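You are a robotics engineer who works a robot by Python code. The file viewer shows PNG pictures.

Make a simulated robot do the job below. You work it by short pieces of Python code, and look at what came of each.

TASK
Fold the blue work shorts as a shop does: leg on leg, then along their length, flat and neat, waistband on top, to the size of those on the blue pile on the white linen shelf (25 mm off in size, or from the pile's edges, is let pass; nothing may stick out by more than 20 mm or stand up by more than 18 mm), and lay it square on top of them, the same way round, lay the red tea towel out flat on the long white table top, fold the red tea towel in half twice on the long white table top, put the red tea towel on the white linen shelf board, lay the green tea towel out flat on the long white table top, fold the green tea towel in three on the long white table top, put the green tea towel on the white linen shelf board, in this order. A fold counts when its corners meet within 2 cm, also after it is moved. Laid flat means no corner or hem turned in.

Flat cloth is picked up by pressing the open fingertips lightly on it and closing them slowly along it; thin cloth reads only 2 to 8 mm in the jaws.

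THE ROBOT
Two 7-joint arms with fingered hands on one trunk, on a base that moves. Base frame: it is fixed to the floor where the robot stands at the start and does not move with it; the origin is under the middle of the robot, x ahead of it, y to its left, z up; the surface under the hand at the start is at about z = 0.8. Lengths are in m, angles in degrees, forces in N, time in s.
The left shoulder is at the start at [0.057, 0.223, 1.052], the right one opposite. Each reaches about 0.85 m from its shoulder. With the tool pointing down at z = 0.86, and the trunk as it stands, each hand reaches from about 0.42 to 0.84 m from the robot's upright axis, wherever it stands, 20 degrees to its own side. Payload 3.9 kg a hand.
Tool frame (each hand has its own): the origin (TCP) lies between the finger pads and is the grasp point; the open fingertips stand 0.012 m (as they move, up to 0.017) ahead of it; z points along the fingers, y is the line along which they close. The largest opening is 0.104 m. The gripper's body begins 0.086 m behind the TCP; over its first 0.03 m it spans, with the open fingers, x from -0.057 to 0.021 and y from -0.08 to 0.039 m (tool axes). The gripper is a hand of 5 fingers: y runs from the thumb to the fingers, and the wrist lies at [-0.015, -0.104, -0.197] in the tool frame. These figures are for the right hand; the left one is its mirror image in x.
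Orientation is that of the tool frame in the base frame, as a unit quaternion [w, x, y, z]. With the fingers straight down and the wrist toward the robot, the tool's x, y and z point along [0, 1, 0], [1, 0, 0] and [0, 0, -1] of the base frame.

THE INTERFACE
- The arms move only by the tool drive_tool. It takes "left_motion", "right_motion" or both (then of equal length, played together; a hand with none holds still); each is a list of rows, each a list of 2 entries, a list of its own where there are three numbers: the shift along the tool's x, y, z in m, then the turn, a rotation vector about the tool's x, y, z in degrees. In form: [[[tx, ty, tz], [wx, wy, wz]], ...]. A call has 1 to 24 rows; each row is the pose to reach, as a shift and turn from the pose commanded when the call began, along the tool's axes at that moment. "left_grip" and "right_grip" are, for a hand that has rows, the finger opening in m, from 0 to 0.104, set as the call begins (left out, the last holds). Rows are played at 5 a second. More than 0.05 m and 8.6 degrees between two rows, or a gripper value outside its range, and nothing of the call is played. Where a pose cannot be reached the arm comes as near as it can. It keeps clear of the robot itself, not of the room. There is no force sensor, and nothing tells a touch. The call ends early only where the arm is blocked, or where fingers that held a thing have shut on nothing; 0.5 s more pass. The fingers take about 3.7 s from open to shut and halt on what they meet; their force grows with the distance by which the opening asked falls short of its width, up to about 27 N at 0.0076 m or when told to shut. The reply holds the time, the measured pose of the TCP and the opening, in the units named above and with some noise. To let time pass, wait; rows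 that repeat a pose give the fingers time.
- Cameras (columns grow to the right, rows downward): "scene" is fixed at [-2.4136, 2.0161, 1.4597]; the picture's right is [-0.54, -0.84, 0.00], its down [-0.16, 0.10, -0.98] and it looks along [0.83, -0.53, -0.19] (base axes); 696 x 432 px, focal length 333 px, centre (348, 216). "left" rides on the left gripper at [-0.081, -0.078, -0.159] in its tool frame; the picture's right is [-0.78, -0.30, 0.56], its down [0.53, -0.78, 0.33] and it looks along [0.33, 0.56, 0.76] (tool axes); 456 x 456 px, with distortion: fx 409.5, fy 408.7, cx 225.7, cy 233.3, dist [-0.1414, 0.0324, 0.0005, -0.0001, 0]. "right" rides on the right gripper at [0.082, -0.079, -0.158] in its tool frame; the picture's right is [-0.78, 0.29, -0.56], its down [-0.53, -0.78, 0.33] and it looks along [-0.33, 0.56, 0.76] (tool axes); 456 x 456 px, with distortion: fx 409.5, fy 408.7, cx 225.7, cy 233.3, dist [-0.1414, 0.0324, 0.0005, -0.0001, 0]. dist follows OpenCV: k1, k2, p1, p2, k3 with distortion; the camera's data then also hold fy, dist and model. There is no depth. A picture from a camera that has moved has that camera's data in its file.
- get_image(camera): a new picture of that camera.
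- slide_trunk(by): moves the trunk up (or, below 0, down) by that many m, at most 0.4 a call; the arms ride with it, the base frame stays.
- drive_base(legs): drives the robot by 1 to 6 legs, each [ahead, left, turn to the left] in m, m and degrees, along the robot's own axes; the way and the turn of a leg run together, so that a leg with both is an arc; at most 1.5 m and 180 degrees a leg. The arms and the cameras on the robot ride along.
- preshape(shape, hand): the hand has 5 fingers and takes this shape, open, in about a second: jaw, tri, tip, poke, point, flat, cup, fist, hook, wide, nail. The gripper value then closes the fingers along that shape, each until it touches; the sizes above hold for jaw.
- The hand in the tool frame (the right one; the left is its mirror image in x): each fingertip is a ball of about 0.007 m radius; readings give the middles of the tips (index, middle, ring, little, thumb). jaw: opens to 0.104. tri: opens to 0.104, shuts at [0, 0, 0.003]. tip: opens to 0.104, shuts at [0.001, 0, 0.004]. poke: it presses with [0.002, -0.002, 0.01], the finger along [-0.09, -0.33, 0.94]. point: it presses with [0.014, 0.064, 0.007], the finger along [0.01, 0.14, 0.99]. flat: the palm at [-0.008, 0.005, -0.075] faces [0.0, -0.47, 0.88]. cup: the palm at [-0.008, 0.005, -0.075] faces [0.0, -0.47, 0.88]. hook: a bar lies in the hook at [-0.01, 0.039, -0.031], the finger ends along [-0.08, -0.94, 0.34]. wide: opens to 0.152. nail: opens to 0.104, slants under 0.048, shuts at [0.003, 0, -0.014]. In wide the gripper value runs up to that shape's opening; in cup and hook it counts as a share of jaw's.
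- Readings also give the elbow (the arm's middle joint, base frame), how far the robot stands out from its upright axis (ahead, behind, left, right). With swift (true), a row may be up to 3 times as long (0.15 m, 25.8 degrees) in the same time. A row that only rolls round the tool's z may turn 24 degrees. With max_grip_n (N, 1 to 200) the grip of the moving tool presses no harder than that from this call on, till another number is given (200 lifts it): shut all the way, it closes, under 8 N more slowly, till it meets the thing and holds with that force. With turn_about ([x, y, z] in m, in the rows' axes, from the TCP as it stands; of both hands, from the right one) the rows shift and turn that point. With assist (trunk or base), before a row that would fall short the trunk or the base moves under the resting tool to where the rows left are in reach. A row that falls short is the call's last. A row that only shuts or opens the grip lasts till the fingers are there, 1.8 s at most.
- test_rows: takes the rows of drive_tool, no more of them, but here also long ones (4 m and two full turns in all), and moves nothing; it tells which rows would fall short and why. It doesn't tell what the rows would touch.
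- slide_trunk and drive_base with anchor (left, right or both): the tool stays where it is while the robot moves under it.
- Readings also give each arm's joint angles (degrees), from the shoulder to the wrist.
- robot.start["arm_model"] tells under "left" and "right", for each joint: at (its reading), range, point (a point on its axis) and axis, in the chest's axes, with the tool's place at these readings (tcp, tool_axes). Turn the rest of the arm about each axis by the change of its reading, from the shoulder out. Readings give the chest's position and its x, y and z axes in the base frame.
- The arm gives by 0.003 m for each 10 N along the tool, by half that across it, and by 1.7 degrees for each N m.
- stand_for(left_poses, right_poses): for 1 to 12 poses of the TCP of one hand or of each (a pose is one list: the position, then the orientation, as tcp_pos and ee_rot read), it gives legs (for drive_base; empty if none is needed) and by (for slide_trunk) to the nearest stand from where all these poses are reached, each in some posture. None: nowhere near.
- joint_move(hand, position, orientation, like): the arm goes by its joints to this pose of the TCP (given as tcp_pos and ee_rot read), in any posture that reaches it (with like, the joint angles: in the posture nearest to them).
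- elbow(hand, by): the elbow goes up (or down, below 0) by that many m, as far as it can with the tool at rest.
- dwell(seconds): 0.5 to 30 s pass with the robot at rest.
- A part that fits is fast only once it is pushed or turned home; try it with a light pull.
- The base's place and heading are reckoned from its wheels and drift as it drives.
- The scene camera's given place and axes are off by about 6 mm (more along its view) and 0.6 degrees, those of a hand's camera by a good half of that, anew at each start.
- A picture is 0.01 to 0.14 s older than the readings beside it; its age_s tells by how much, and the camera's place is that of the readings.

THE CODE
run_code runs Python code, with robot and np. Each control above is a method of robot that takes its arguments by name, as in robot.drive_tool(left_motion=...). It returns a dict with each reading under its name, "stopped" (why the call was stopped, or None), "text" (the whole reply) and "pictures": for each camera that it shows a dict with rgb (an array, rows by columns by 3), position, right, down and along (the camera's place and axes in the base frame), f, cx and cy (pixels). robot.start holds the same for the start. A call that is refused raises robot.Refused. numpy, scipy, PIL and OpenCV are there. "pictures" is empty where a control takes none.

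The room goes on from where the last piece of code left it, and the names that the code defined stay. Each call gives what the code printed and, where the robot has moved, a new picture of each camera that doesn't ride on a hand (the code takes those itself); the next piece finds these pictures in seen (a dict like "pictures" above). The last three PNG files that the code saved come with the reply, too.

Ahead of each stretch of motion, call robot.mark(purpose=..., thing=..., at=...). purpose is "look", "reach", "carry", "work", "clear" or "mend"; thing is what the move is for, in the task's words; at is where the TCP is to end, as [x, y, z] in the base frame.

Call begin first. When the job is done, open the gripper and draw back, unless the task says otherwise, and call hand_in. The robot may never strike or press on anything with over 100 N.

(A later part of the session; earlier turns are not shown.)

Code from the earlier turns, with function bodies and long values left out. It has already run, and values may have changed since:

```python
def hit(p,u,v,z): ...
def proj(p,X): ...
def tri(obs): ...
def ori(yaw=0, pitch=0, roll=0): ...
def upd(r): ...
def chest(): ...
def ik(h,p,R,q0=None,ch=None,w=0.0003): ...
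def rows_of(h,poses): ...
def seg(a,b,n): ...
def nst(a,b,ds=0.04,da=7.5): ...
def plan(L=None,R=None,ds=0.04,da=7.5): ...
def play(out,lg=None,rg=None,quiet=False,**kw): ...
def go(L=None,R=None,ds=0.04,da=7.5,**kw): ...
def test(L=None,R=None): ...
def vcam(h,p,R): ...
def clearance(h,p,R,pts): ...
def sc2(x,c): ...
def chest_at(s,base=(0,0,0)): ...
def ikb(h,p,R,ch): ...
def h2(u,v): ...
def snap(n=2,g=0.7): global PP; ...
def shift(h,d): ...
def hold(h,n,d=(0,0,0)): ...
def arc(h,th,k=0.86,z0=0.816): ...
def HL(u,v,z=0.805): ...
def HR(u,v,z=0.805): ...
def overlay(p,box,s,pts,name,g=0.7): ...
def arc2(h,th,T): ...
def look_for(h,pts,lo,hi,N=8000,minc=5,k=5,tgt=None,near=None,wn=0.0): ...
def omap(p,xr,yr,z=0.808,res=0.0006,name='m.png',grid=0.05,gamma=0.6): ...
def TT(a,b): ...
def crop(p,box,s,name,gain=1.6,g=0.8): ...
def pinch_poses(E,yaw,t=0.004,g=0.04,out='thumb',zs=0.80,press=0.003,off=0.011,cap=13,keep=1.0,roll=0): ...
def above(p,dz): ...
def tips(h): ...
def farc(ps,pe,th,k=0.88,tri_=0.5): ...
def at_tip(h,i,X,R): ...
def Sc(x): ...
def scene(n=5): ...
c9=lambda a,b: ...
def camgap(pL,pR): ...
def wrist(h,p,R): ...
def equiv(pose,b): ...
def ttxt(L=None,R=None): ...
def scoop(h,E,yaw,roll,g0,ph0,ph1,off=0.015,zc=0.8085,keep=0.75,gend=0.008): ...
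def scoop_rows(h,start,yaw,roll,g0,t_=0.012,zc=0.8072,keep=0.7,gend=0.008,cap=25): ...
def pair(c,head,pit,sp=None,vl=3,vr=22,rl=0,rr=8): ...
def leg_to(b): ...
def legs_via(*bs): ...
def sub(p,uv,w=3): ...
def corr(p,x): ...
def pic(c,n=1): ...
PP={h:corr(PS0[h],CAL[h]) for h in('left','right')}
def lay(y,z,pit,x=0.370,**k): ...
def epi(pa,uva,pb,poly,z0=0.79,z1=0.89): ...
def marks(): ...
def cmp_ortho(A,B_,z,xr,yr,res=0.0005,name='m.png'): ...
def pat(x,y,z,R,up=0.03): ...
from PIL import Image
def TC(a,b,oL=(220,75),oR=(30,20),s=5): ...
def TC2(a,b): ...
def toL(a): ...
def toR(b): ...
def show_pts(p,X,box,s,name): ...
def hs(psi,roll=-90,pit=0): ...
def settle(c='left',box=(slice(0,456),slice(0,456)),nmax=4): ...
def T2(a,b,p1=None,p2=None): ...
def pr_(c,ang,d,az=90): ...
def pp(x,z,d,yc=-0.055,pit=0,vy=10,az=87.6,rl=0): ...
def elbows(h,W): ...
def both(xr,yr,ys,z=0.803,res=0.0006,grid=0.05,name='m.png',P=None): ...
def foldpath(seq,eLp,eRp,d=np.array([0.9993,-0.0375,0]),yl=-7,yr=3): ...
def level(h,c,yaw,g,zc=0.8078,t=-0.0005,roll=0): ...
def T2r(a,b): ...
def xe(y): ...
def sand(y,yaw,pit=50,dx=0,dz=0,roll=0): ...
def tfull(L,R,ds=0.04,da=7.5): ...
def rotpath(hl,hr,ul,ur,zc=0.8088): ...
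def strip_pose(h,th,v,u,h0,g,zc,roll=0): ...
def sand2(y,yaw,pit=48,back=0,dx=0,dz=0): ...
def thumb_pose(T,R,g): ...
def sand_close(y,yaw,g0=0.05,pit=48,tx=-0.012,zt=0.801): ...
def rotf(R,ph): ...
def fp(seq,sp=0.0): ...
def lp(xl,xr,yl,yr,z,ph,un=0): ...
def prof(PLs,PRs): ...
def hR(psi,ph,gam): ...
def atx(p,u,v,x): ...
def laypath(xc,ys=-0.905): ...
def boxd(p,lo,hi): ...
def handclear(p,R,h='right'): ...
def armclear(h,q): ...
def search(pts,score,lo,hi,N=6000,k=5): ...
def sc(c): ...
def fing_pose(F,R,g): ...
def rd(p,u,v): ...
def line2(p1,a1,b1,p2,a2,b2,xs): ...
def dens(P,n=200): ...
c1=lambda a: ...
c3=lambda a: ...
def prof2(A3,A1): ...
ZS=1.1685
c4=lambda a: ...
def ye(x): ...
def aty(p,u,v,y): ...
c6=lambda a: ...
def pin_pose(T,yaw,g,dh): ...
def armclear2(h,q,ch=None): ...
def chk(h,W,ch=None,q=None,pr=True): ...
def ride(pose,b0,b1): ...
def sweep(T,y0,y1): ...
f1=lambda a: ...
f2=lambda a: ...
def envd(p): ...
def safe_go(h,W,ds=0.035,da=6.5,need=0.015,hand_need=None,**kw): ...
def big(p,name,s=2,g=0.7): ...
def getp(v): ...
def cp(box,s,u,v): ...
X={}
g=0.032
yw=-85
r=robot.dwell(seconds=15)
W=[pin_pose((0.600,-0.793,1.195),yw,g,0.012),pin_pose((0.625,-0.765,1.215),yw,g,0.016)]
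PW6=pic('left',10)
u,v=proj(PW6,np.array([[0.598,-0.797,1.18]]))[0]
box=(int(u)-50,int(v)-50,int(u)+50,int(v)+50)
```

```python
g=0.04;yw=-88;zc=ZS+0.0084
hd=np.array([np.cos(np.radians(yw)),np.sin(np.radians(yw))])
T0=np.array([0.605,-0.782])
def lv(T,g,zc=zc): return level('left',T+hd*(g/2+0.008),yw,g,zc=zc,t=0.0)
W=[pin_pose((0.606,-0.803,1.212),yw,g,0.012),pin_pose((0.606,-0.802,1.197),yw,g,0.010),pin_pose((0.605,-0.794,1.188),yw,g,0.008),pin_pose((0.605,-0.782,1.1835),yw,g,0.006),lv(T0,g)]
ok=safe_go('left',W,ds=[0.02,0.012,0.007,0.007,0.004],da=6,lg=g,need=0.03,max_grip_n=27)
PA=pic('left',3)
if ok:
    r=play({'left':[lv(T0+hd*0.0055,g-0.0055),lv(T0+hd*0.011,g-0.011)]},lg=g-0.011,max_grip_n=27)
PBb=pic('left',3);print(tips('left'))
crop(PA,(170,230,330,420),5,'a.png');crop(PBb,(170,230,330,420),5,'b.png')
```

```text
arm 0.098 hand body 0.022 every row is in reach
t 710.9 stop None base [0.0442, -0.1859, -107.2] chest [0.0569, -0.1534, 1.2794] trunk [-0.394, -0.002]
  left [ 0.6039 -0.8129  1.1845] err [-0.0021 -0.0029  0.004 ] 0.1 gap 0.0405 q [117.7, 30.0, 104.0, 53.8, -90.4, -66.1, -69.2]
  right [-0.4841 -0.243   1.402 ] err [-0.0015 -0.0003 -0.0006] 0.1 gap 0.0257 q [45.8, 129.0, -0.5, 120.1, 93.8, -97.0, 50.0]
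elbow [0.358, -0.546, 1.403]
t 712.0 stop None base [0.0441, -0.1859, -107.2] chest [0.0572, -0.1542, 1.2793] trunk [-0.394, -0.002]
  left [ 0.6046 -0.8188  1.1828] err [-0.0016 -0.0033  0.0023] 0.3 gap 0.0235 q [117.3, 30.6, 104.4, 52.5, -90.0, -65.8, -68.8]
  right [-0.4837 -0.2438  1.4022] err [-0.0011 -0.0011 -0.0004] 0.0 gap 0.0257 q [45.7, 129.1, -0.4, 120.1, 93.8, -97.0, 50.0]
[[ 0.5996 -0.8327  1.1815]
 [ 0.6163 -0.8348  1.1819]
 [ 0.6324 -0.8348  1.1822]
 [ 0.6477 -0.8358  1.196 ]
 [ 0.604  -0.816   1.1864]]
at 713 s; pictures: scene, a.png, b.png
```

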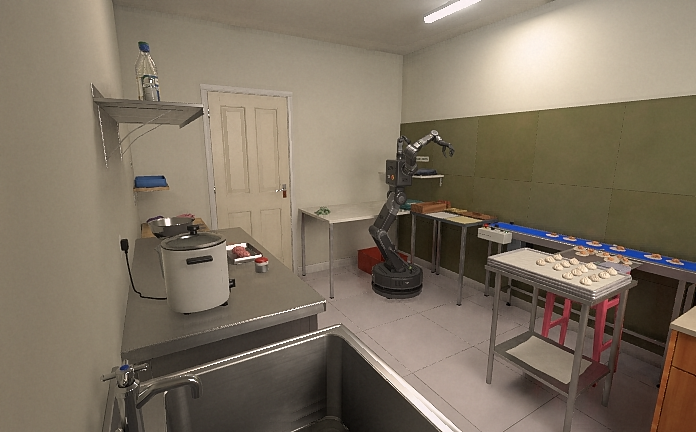

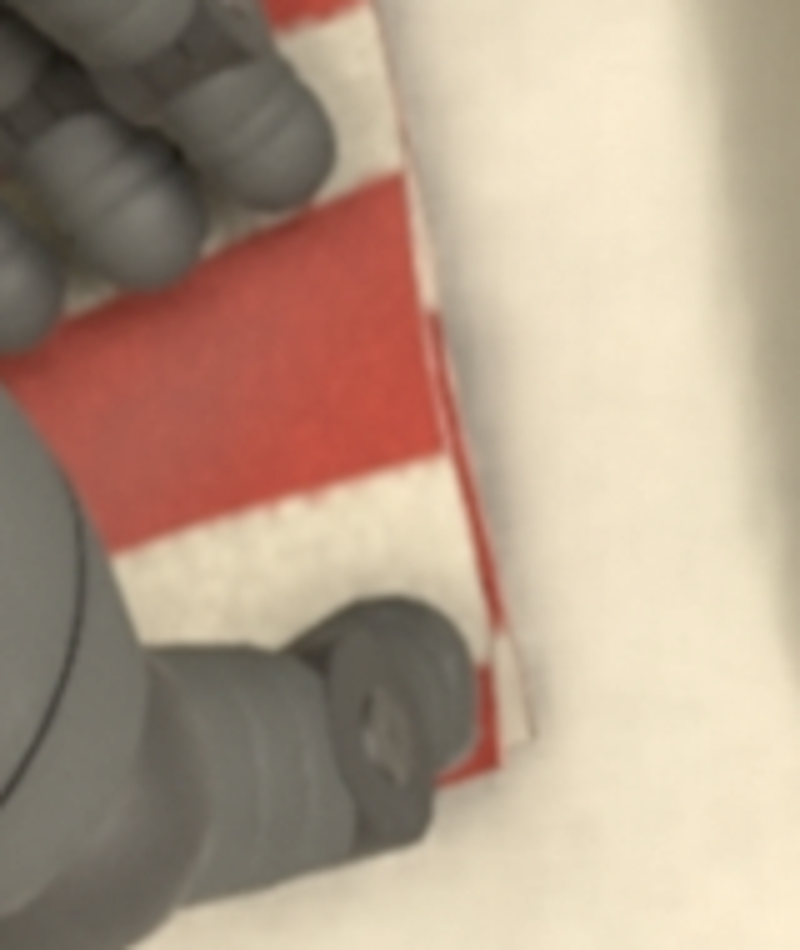

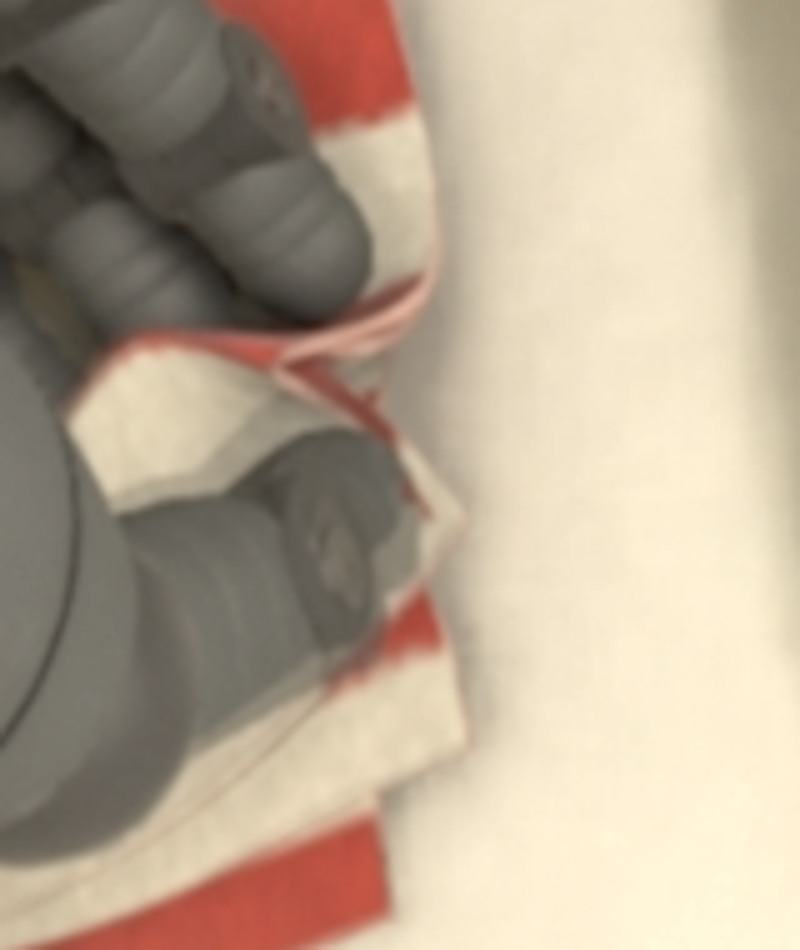

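```python
PBb=pic('left',3);crop(PBb,(170,230,330,420),5,'b.png')
r=robot.test_rows(left_motion=[[[0,0,0],[0,0,0]]]);print(r['text'][:1500])
```

```text
every row is in reach
left fingertips at the last pose, as now bent (base frame): [[0.6, -0.832, 1.178], [0.617, -0.834, 1.178], [0.632, -0.829, 1.179], [0.649, -0.83, 1.192], [0.605, -0.806, 1.178]]
at 713 s; pictures: scene, b.png
```

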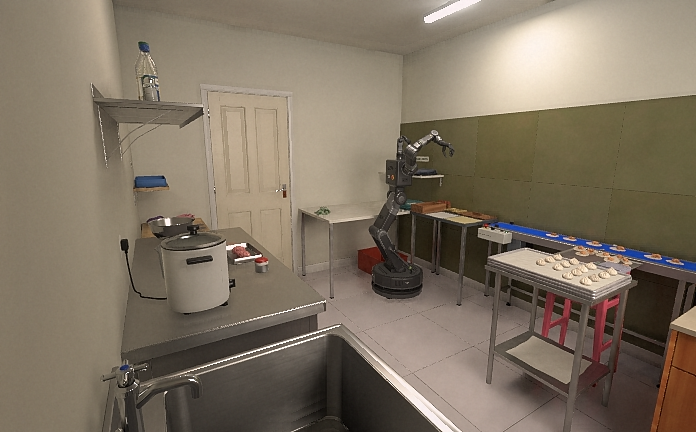

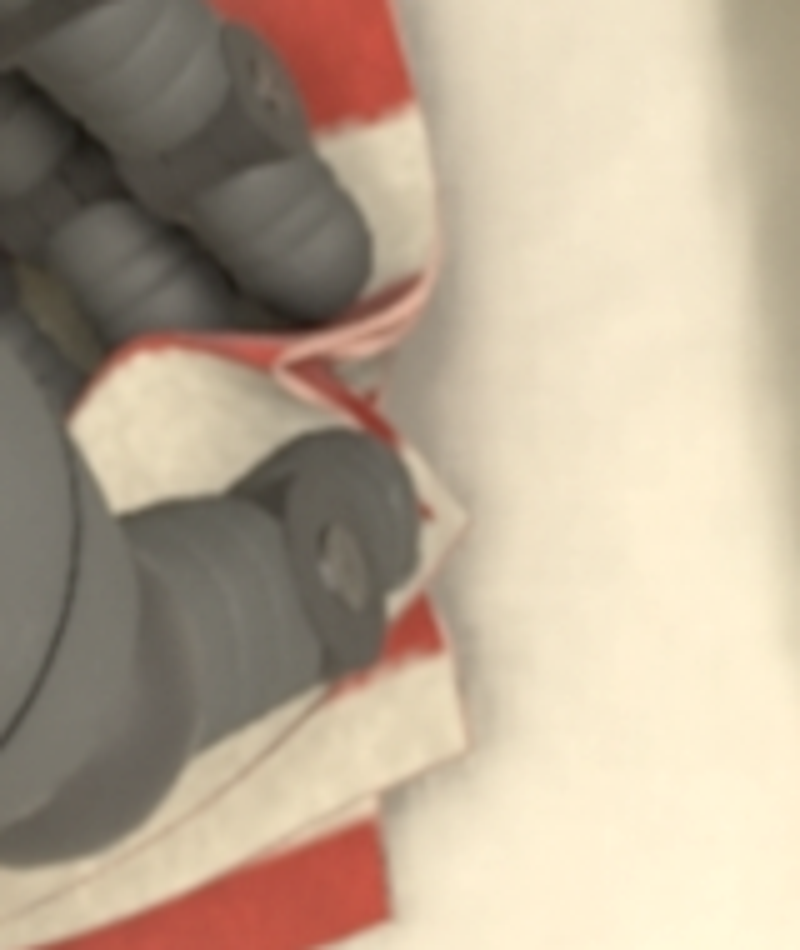

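```python
r=play({'left':[lv(T0+hd*0.007,g-0.007),lv(T0+hd*0.003,g-0.003),lv(T0,g),lv(T0,g)]},lg=g,max_grip_n=27)
PA=pic('left',3);print(tips('left'))
crop(PA,(170,230,330,420),5,'a.png')
```

```text
t 714.0 stop None base [0.0441, -0.1859, -107.2] chest [0.0569, -0.1531, 1.2793] trunk [-0.394, -0.002]
  left [ 0.6043 -0.812   1.1839] err [-0.0017 -0.002   0.0034] 0.4 gap 0.042 q [117.7, 30.1, 104.0, 54.1, -90.0, -66.2, -69.7]
  right [-0.4841 -0.2427  1.4021] err [-0.0015  0.     -0.0005] 0.1 gap 0.0257 q [45.7, 129.1, -0.5, 120.1, 93.8, -97.0, 50.0]
[[ 0.599  -0.8404  1.1809]
 [ 0.6164 -0.8399  1.1815]
 [ 0.6326 -0.8367  1.1847]
 [ 0.6473 -0.8379  1.1962]
 [ 0.603  -0.7858  1.1814]]
at 715 s; pictures: scene, a.png
```

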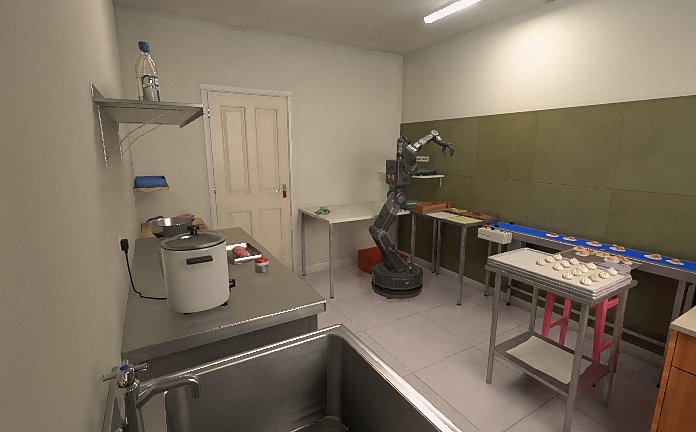

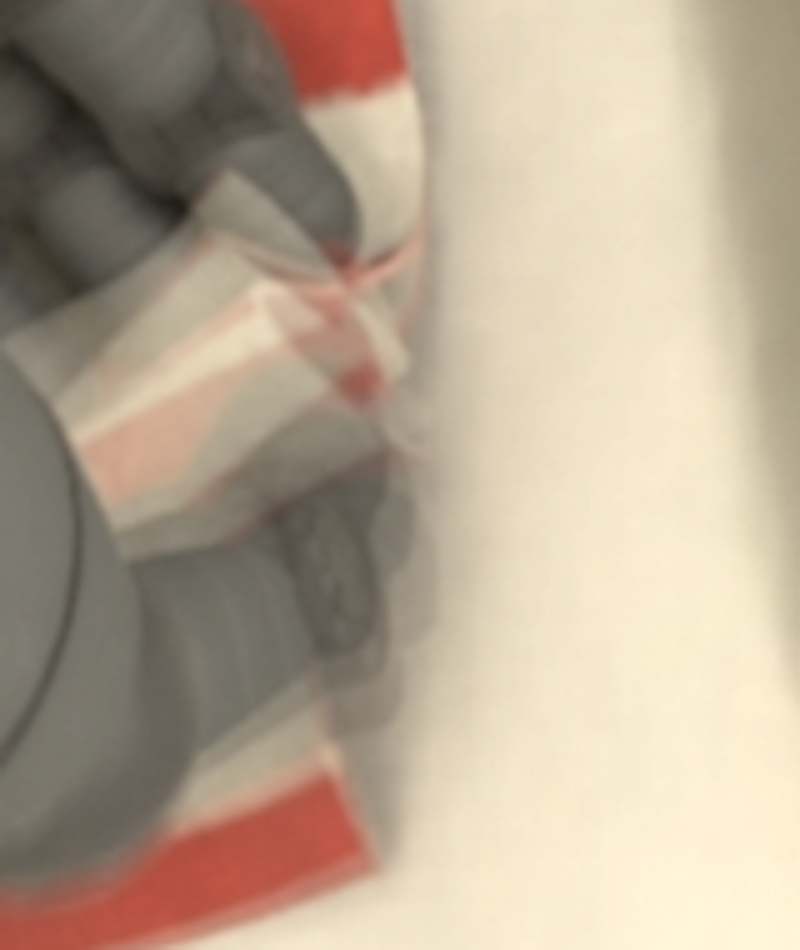

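```python
PA=pic('left',1);crop(PA,(170,230,330,420),5,'a.png')
r=robot.test_rows(left_motion=[[[0,0,0],[0,0,0]]]);print(r['text'][:1500])
r=robot.get_image(camera='left');print(r['text'][:1200])
PA=pic('left',1);crop(PA,(170,230,330,420),5,'b.png')
```

```text
every row is in reach
left fingertips at the last pose, as now bent (base frame): [[0.599, -0.831, 1.177], [0.617, -0.832, 1.178], [0.632, -0.827, 1.18], [0.648, -0.828, 1.192], [0.604, -0.796, 1.178]]
taken
at 715 s; pictures: scene, a.png, b.png
```

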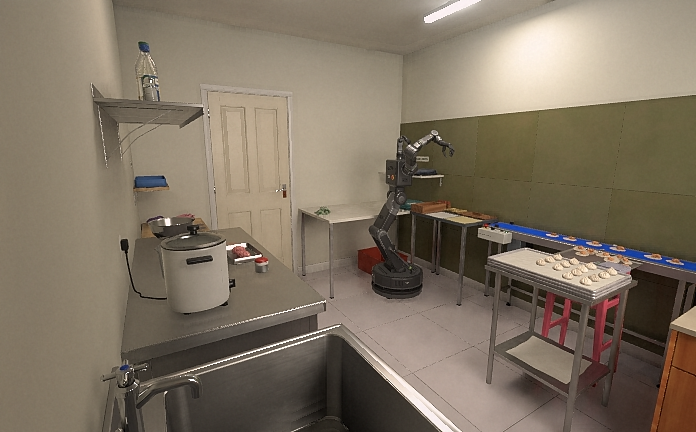

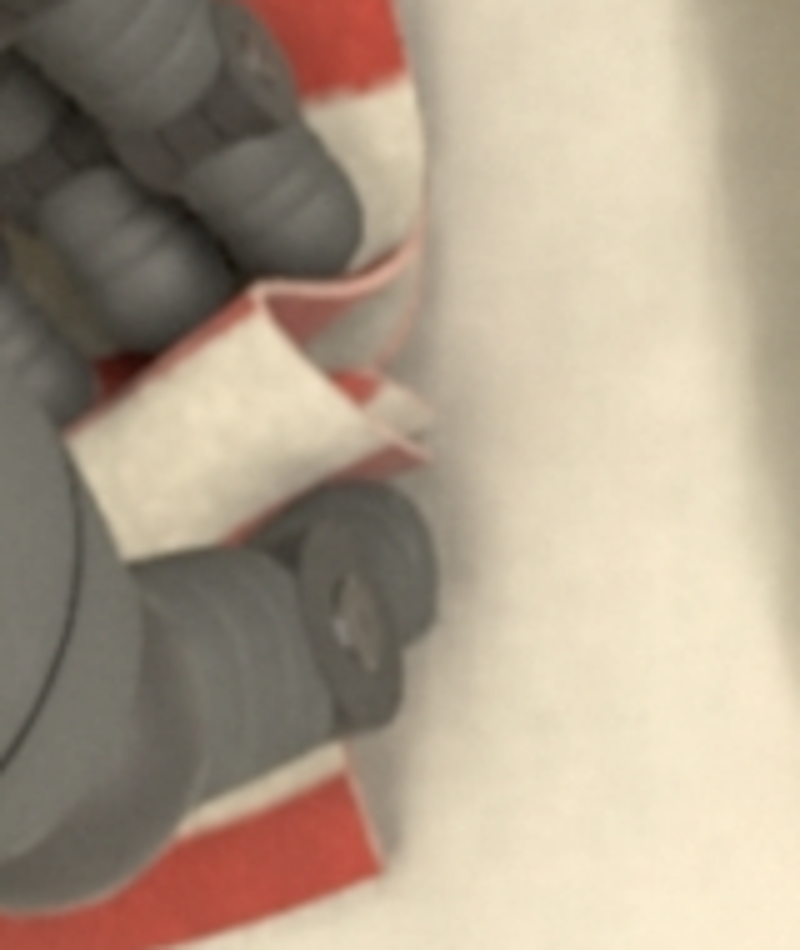

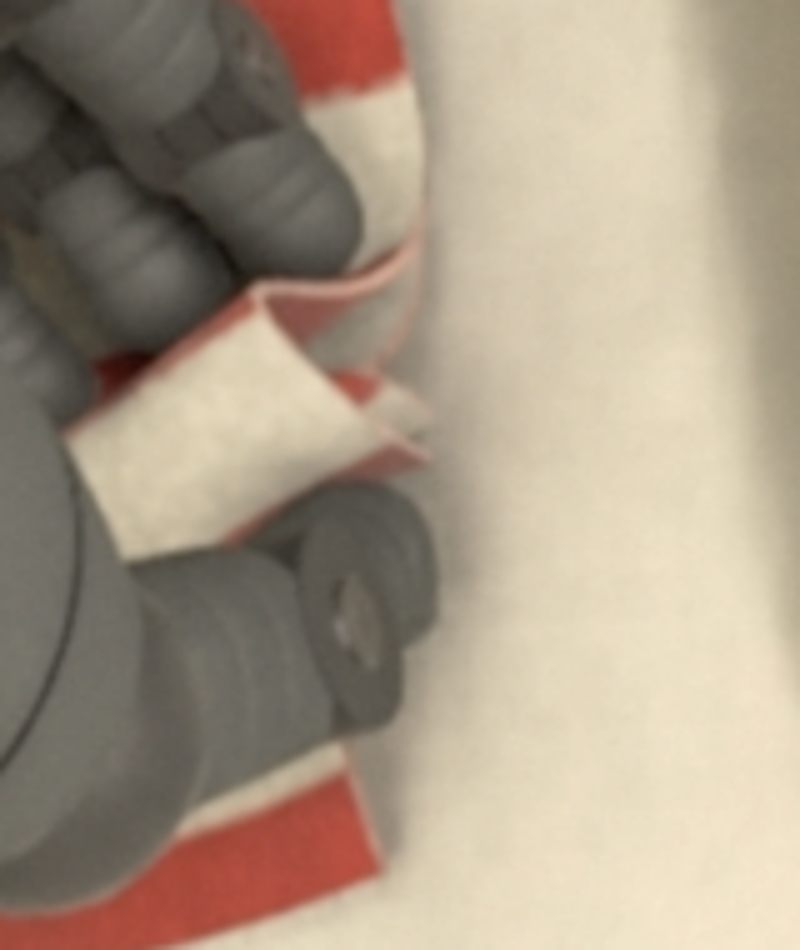

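```python
W=[above(lv(T0,g),0.012),above(lv(T0,g),0.03),pin_pose((0.63,-0.755,1.222),-85,g,0.016)]
ok=safe_go('left',W,ds=[0.012,0.018,0.02],da=6,lg=0.046,need=0.03,max_grip_n=27)
def cornerpic(name='a.png',at=(0.60,-0.80,1.178),n=6):
    p=pic('left',n);PP['left']=p
    u,v=proj(p,np.array([at]))[0];box=(int(u)-62,int(v)-62,int(u)+62,int(v)+62);print(box,np.round(p['position'],3))
    crop(p,box,8,name,gain=1.6);Image.fromarray(big(p,'')).save('b.png');return p,box
PW7,box7=cornerpic()
```

```text
arm 0.111 hand body 0.027 every row is in reach
t 716.6 stop None base [0.0441, -0.1859, -107.2] chest [0.0578, -0.1536, 1.2788] trunk [-0.394, -0.002]
  left [ 0.6317 -0.7827  1.2331] err [-0.0005 -0.0021 -0.0004] 0.2 gap 0.0457 q [131.0, 28.0, 103.9, 72.1, -78.3, -61.4, -90.3]
  right [-0.4831 -0.2431  1.4025] err [-0.0005 -0.0004 -0.0001] 0.0 gap 0.0257 q [45.7, 129.1, -0.4, 120.0, 93.8, -97.0, 49.9]
elbow [0.358, -0.514, 1.46]
(267, 241, 391, 365) [ 0.539 -0.666  1.357]
at 717 s; pictures: scene, a.png, b.png
```

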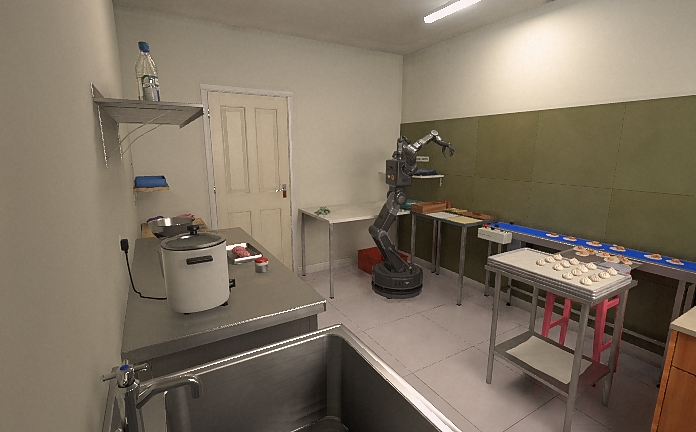

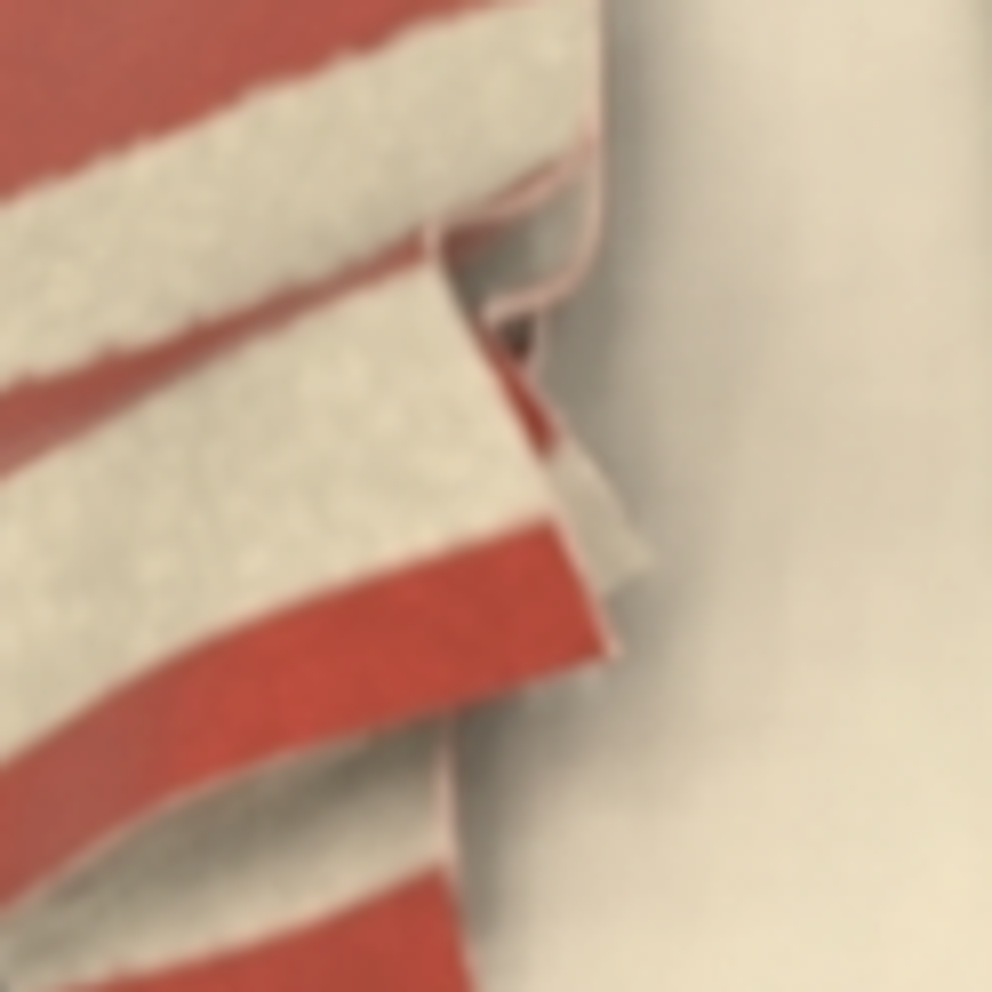

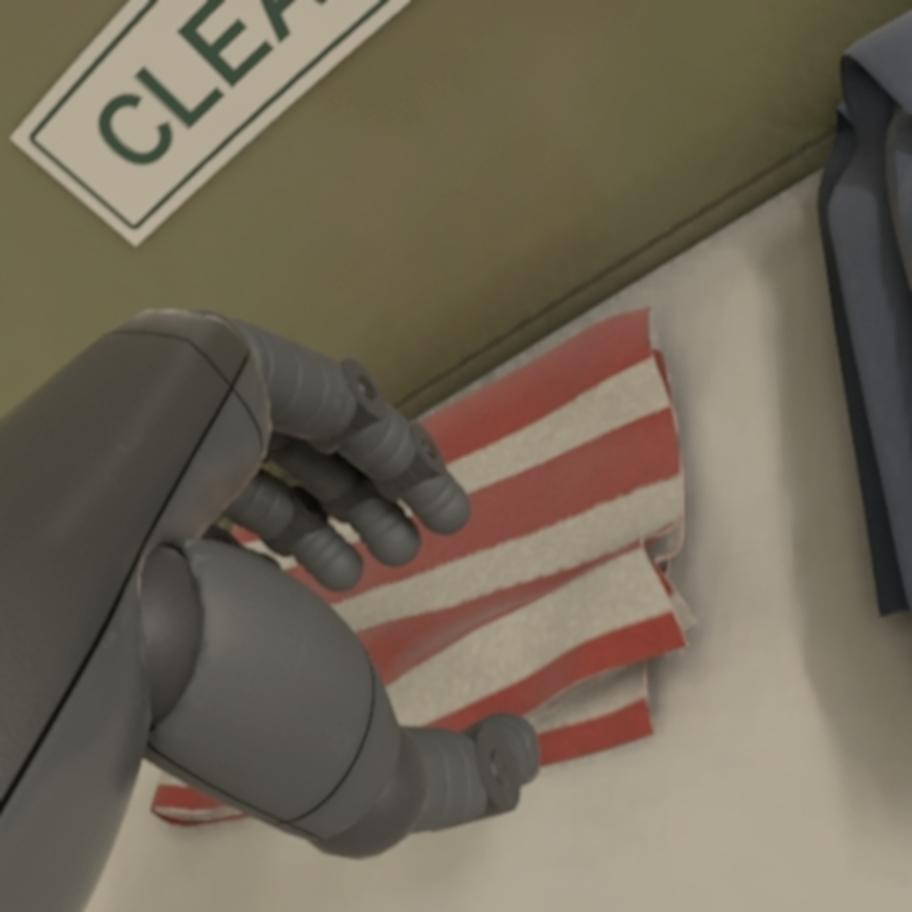

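```python
def fing_poseL(F,R,g): return (np.array(F)-R@np.array([0.0025,g/2+0.007,0.004]),R)   # F = middle between index and middle tips
for z in (1.185,1.19,1.195,1.2): print(z,hit(PW7,*cp(box7,8,432,250),z).round(4))
print('tip4',hit(PW7,*cp(box7,8,615,655),1.176).round(4),'tip3',hit(PW7,*cp(box7,8,650,560),1.171).round(4),'c1',HL(652,732,1.169),'foot',hit(PW7,*cp(box7,8,595,130),1.175).round(4))
g=0.046;Rf=ori(-90,-10,0)
W=[fing_poseL((0.612,-0.80,1.222),Rf,g)]
ok=safe_go('left',W,ds=0.02,da=6,need=0.03,max_grip_n=27)
PW8,box8=cornerpic()
```

```text
1.185 [ 0.5974 -0.8172  1.185 ]
1.19 [ 0.5957 -0.8128  1.19  ]
1.195 [ 0.594  -0.8084  1.195 ]
1.2 [ 0.5923 -0.8041  1.2   ]
tip4 [ 0.5959 -0.7866  1.176 ] tip3 [ 0.5932 -0.7956  1.171 ] c1 [ 0.614  -0.7712  1.169 ] foot [ 0.5862 -0.829   1.175 ]
arm 0.138 hand body 0.054 every row is in reach
t 718.0 stop None base [0.0441, -0.1859, -107.2] chest [0.0579, -0.1547, 1.2789] trunk [-0.394, -0.002]
  left [ 0.6088 -0.7739  1.2302] err [-0.0007 -0.0027 -0.0009] 0.3 gap 0.0457 q [120.4, 32.6, 95.3, 43.3, -100.3, -80.2, -59.8]
  right [-0.483  -0.2445  1.4024] err [-0.0004 -0.0018 -0.0002] 0.1 gap 0.0257 q [45.7, 129.1, -0.4, 120.0, 93.8, -97.0, 49.9]
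elbow [0.375, -0.535, 1.412]
(198, 202, 322, 326) [ 0.527 -0.724  1.398]
at 718 s; pictures: scene, a.png, b.png
```

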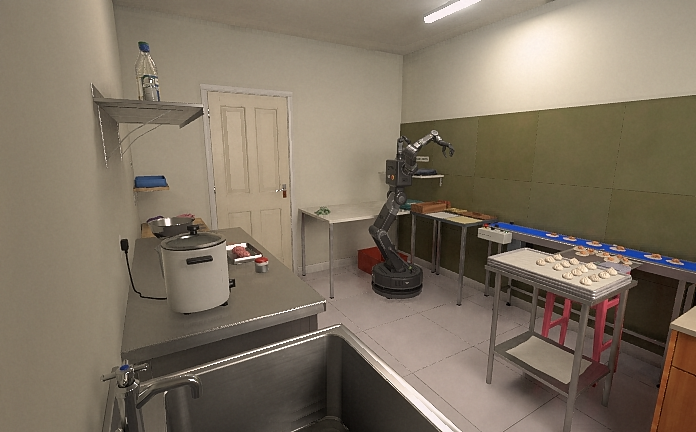

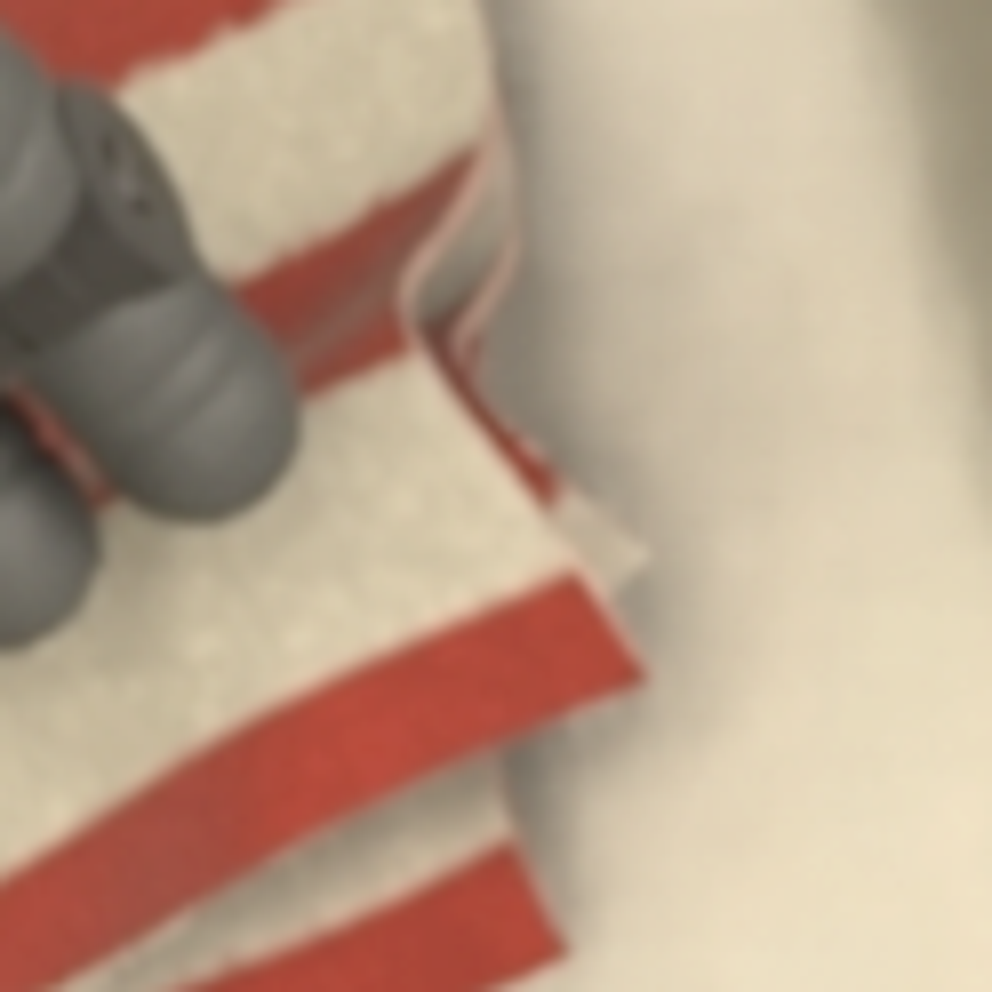

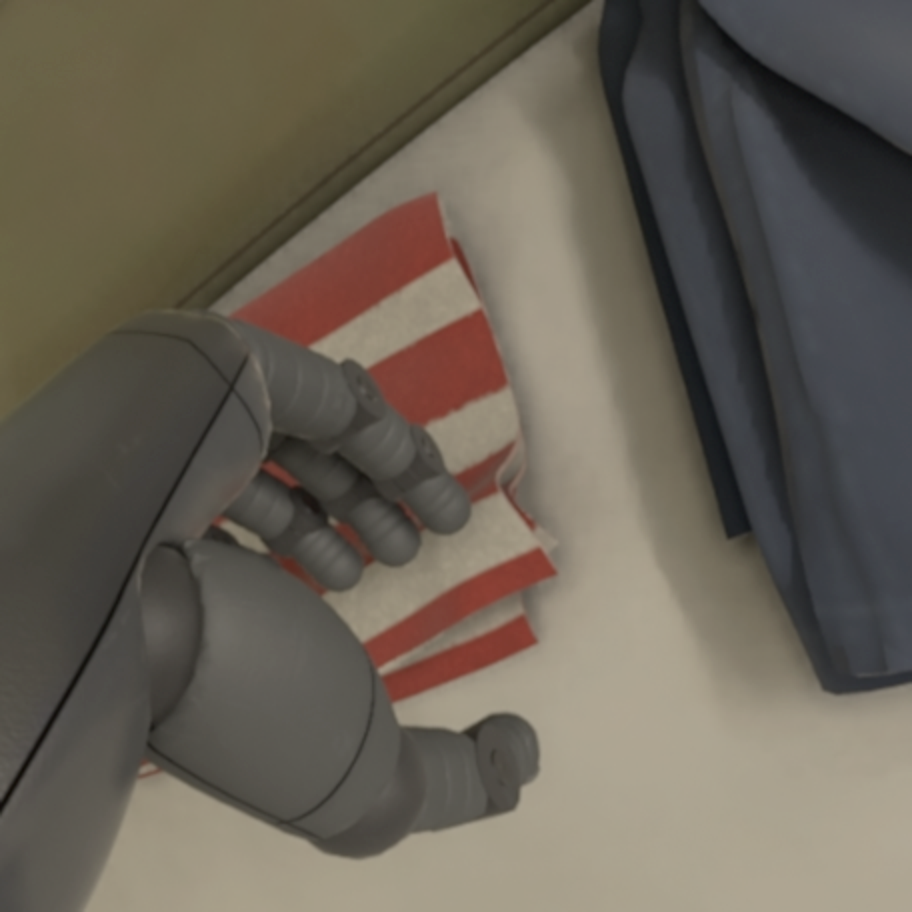

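```python
A=dict(crest=((430,228),(403,300)),wr=((435,258),(415,348)),hem=((553,520),(574,570)),c4=((617,657),(648,677)),c3=((655,560),(650,552)),foot=((592,135),(488,140)),crest3=((490,315),(455,345)),c1b=((443,862),(510,838)))
for k,(a,b) in A.items():
    x,e=tri([(PW7,*cp(box7,8,*a)),(PW8,*cp(box8,8,*b))]);print(k,x.round(4),e)
print(tri([(PW7,*h2(652,732)),(PW8,*h2(537,642))]))
print(tips('left'))
```

```text
crest [ 0.5946 -0.8121  1.193 ] [0.0002, 0.0002]
wr [ 0.5943 -0.8074  1.1955] [0.0005, 0.0005]
hem [ 0.594  -0.79    1.1876] [0.0003, 0.0003]
c4 [ 0.5942 -0.782   1.1826] [0.0004, 0.0004]
c3 [ 0.5917 -0.7916  1.1767] [0.0004, 0.0004]
foot [ 0.5863 -0.8246  1.18  ] [0.0011, 0.0011]
crest3 [ 0.5955 -0.8108  1.1837] [0.0004, 0.0004]
c1b [ 0.6128 -0.7797  1.1725] [0.0003, 0.0003]
(array([ 0.61376513, -0.77051957,  1.17025162]), [0.0003, 0.0003])
[[ 0.6029 -0.8022  1.2205]
 [ 0.6205 -0.8035  1.2207]
 [ 0.6366 -0.8042  1.2254]
 [ 0.6516 -0.808   1.2364]
 [ 0.6091 -0.7425  1.2326]]
at 718 s; pictures: none, as the robot has not moved
```

```python
W=[fing_poseL((0.611,y,z),Rf,g) for y,z in [(-0.809,1.205),(-0.804,1.194),(-0.799,1.185),(-0.797,1.1775)]]
ok=safe_go('left',W,ds=[0.012,0.005,0.004,0.004],da=6,need=0.03,max_grip_n=27)
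PW9,box9=cornerpic(n=3);print(tips('left'))
```

```text
arm 0.117 hand body 0.029 every row is in reach
t 720.5 stop None base [0.0442, -0.1859, -107.2] chest [0.0569, -0.1537, 1.2794] trunk [-0.394, -0.002]
  left [ 0.6068 -0.7718  1.1898] err [-0.0017 -0.0036  0.0032] 0.4 gap 0.046 q [117.9, 30.9, 99.5, 50.8, -98.9, -75.1, -65.5]
  right [-0.484  -0.2432  1.402 ] err [-0.0014 -0.0005 -0.0006] 0.0 gap 0.0257 q [45.7, 129.1, -0.5, 120.1, 93.7, -97.0, 50.0]
elbow [0.363, -0.544, 1.404]
(161, 191, 285, 315) [ 0.524 -0.719  1.357]
[[ 0.6009 -0.8002  1.1804]
 [ 0.6173 -0.8016  1.1821]
 [ 0.6346 -0.8022  1.1854]
 [ 0.6496 -0.8058  1.1965]
 [ 0.6071 -0.7404  1.1918]]
at 721 s; pictures: scene, a.png, b.png
```

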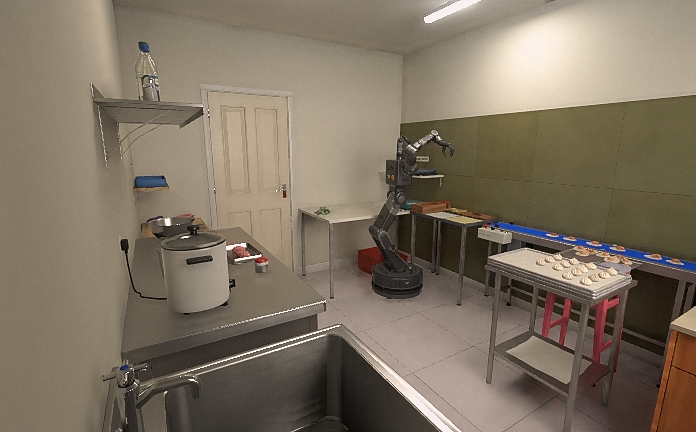

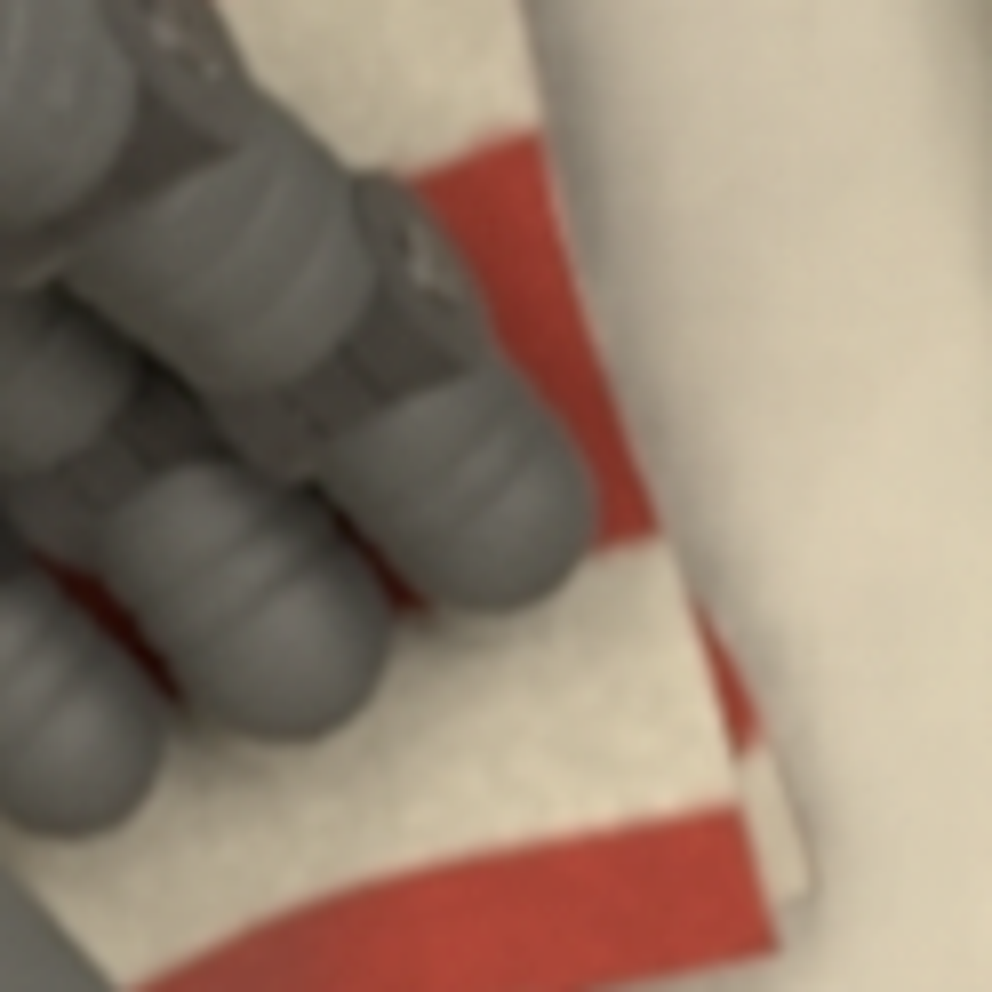

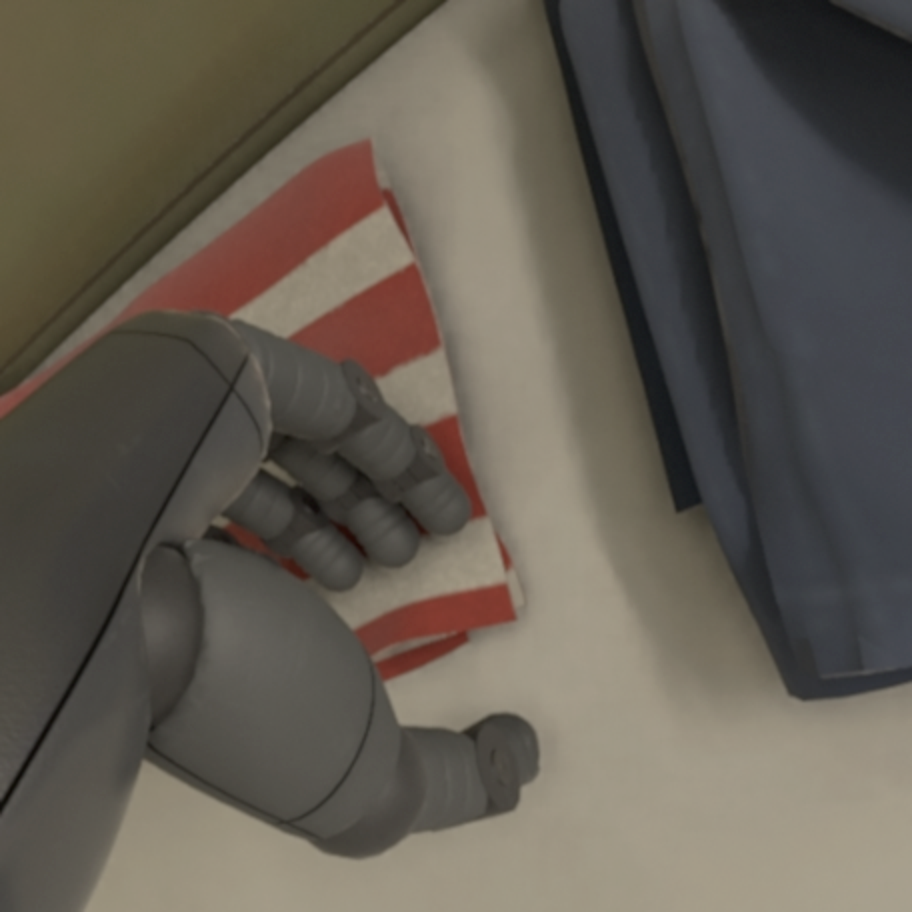

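```python
Rf2=ori(-84,-10,0)
W=[fing_poseL((0.619,-0.823,1.1775),Rf2,g)]
ok=safe_go('left',W,ds=0.006,da=2,need=0.03,max_grip_n=27,quiet=True)
W=[fing_poseL((0.619,-0.823,1.197),Rf2,g),fing_poseL((0.628,-0.815,1.222),ori(-86,-8,0),g)]
ok=safe_go('left',W,ds=[0.01,0.02],da=6,need=0.03,max_grip_n=27)
PW10,box10=cornerpic(at=(0.607,-0.805,1.176),n=8)
```

```text
arm 0.108 hand body 0.029 every row is in reach
elbow [0.376, -0.546, 1.386]
arm 0.11 hand body 0.038 every row is in reach
t 723.4 stop None base [0.0441, -0.1859, -107.2] chest [0.058, -0.1539, 1.2793] trunk [-0.394, -0.002]
  left [ 0.6229 -0.7889  1.2301] err [-0.0006 -0.0028 -0.    ] 0.3 gap 0.0465 q [119.0, 35.9, 94.9, 37.1, -98.8, -78.0, -53.5]
  right [-0.4829 -0.2435  1.4025] err [-0.0003 -0.0008 -0.0001] 0.0 gap 0.0257 q [45.7, 129.1, -0.4, 120.1, 93.8, -97.0, 50.0]
elbow [0.391, -0.533, 1.401]
(221, 215, 345, 339) [ 0.537 -0.738  1.396]
at 723 s; pictures: scene, a.png, b.png
```

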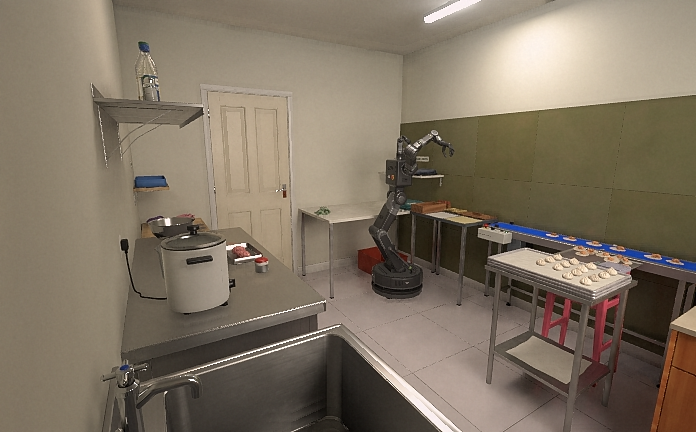

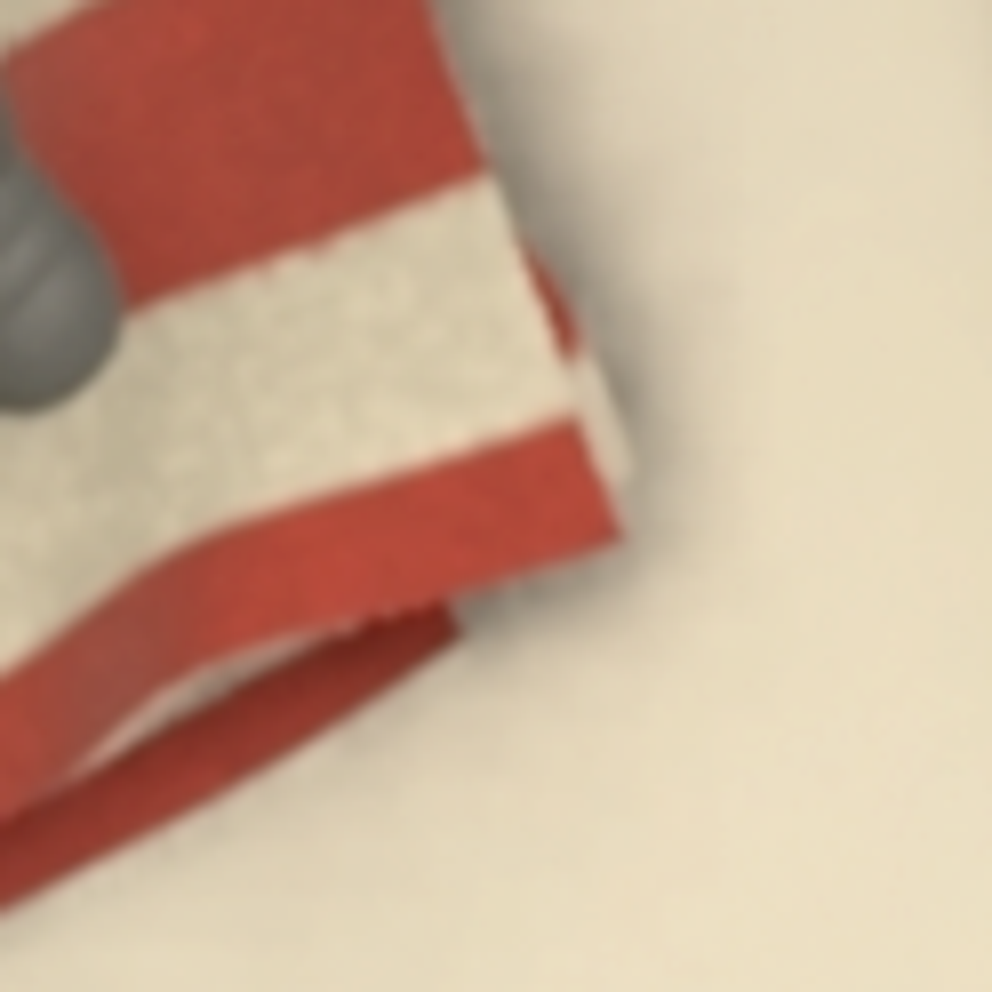

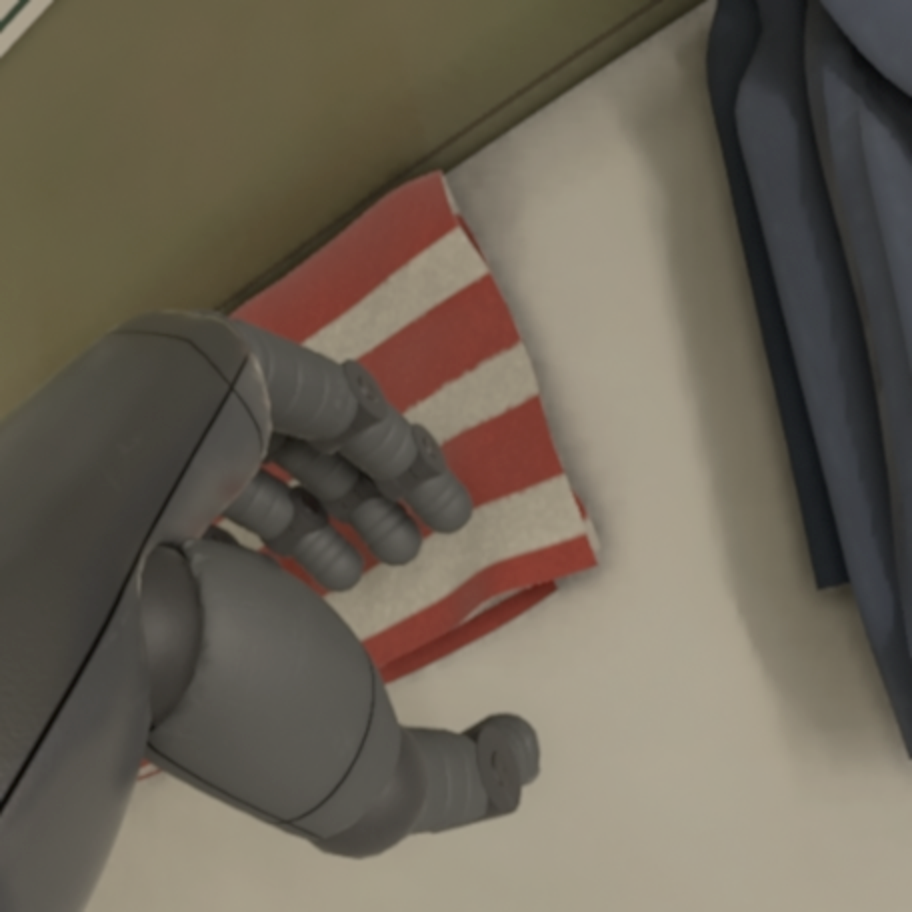

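```python
robot.mark(purpose='clear',thing='red tea towel',at=[0.64,-0.71,1.24])
W=[(np.array([0.64,-0.715,1.232]),ori(-105,30,0))]
ok=safe_go('left',W,ds=0.03,da=7,need=0.03,max_grip_n=27)
PW11,box11=cornerpic(at=(0.607,-0.805,1.176),n=10)
crop(PW11,(box11[0]+25,box11[1]+30,box11[0]+100,box11[1]+105),13,'c.png')
```

```text
arm 0.141 hand body 0.068 every row is in reach
t 725.3 stop None base [0.0442, -0.1859, -107.2] chest [0.0587, -0.1531, 1.2793] trunk [-0.394, -0.002]
  left [ 0.6396 -0.7177  1.2316] err [-0.0004 -0.0027 -0.0004] 0.2 gap 0.0465 q [145.1, 40.6, 103.7, 73.3, -82.1, -79.8, -114.9]
  right [-0.4822 -0.2431  1.4027] err [ 0.0004 -0.0004  0.0001] 0.0 gap 0.0257 q [45.6, 129.1, -0.4, 120.1, 93.7, -97.0, 50.0]
elbow [0.435, -0.459, 1.471]
(223, 201, 347, 325) [ 0.598 -0.555  1.326]
at 725 s; pictures: scene, a.png, b.png, c.png
```

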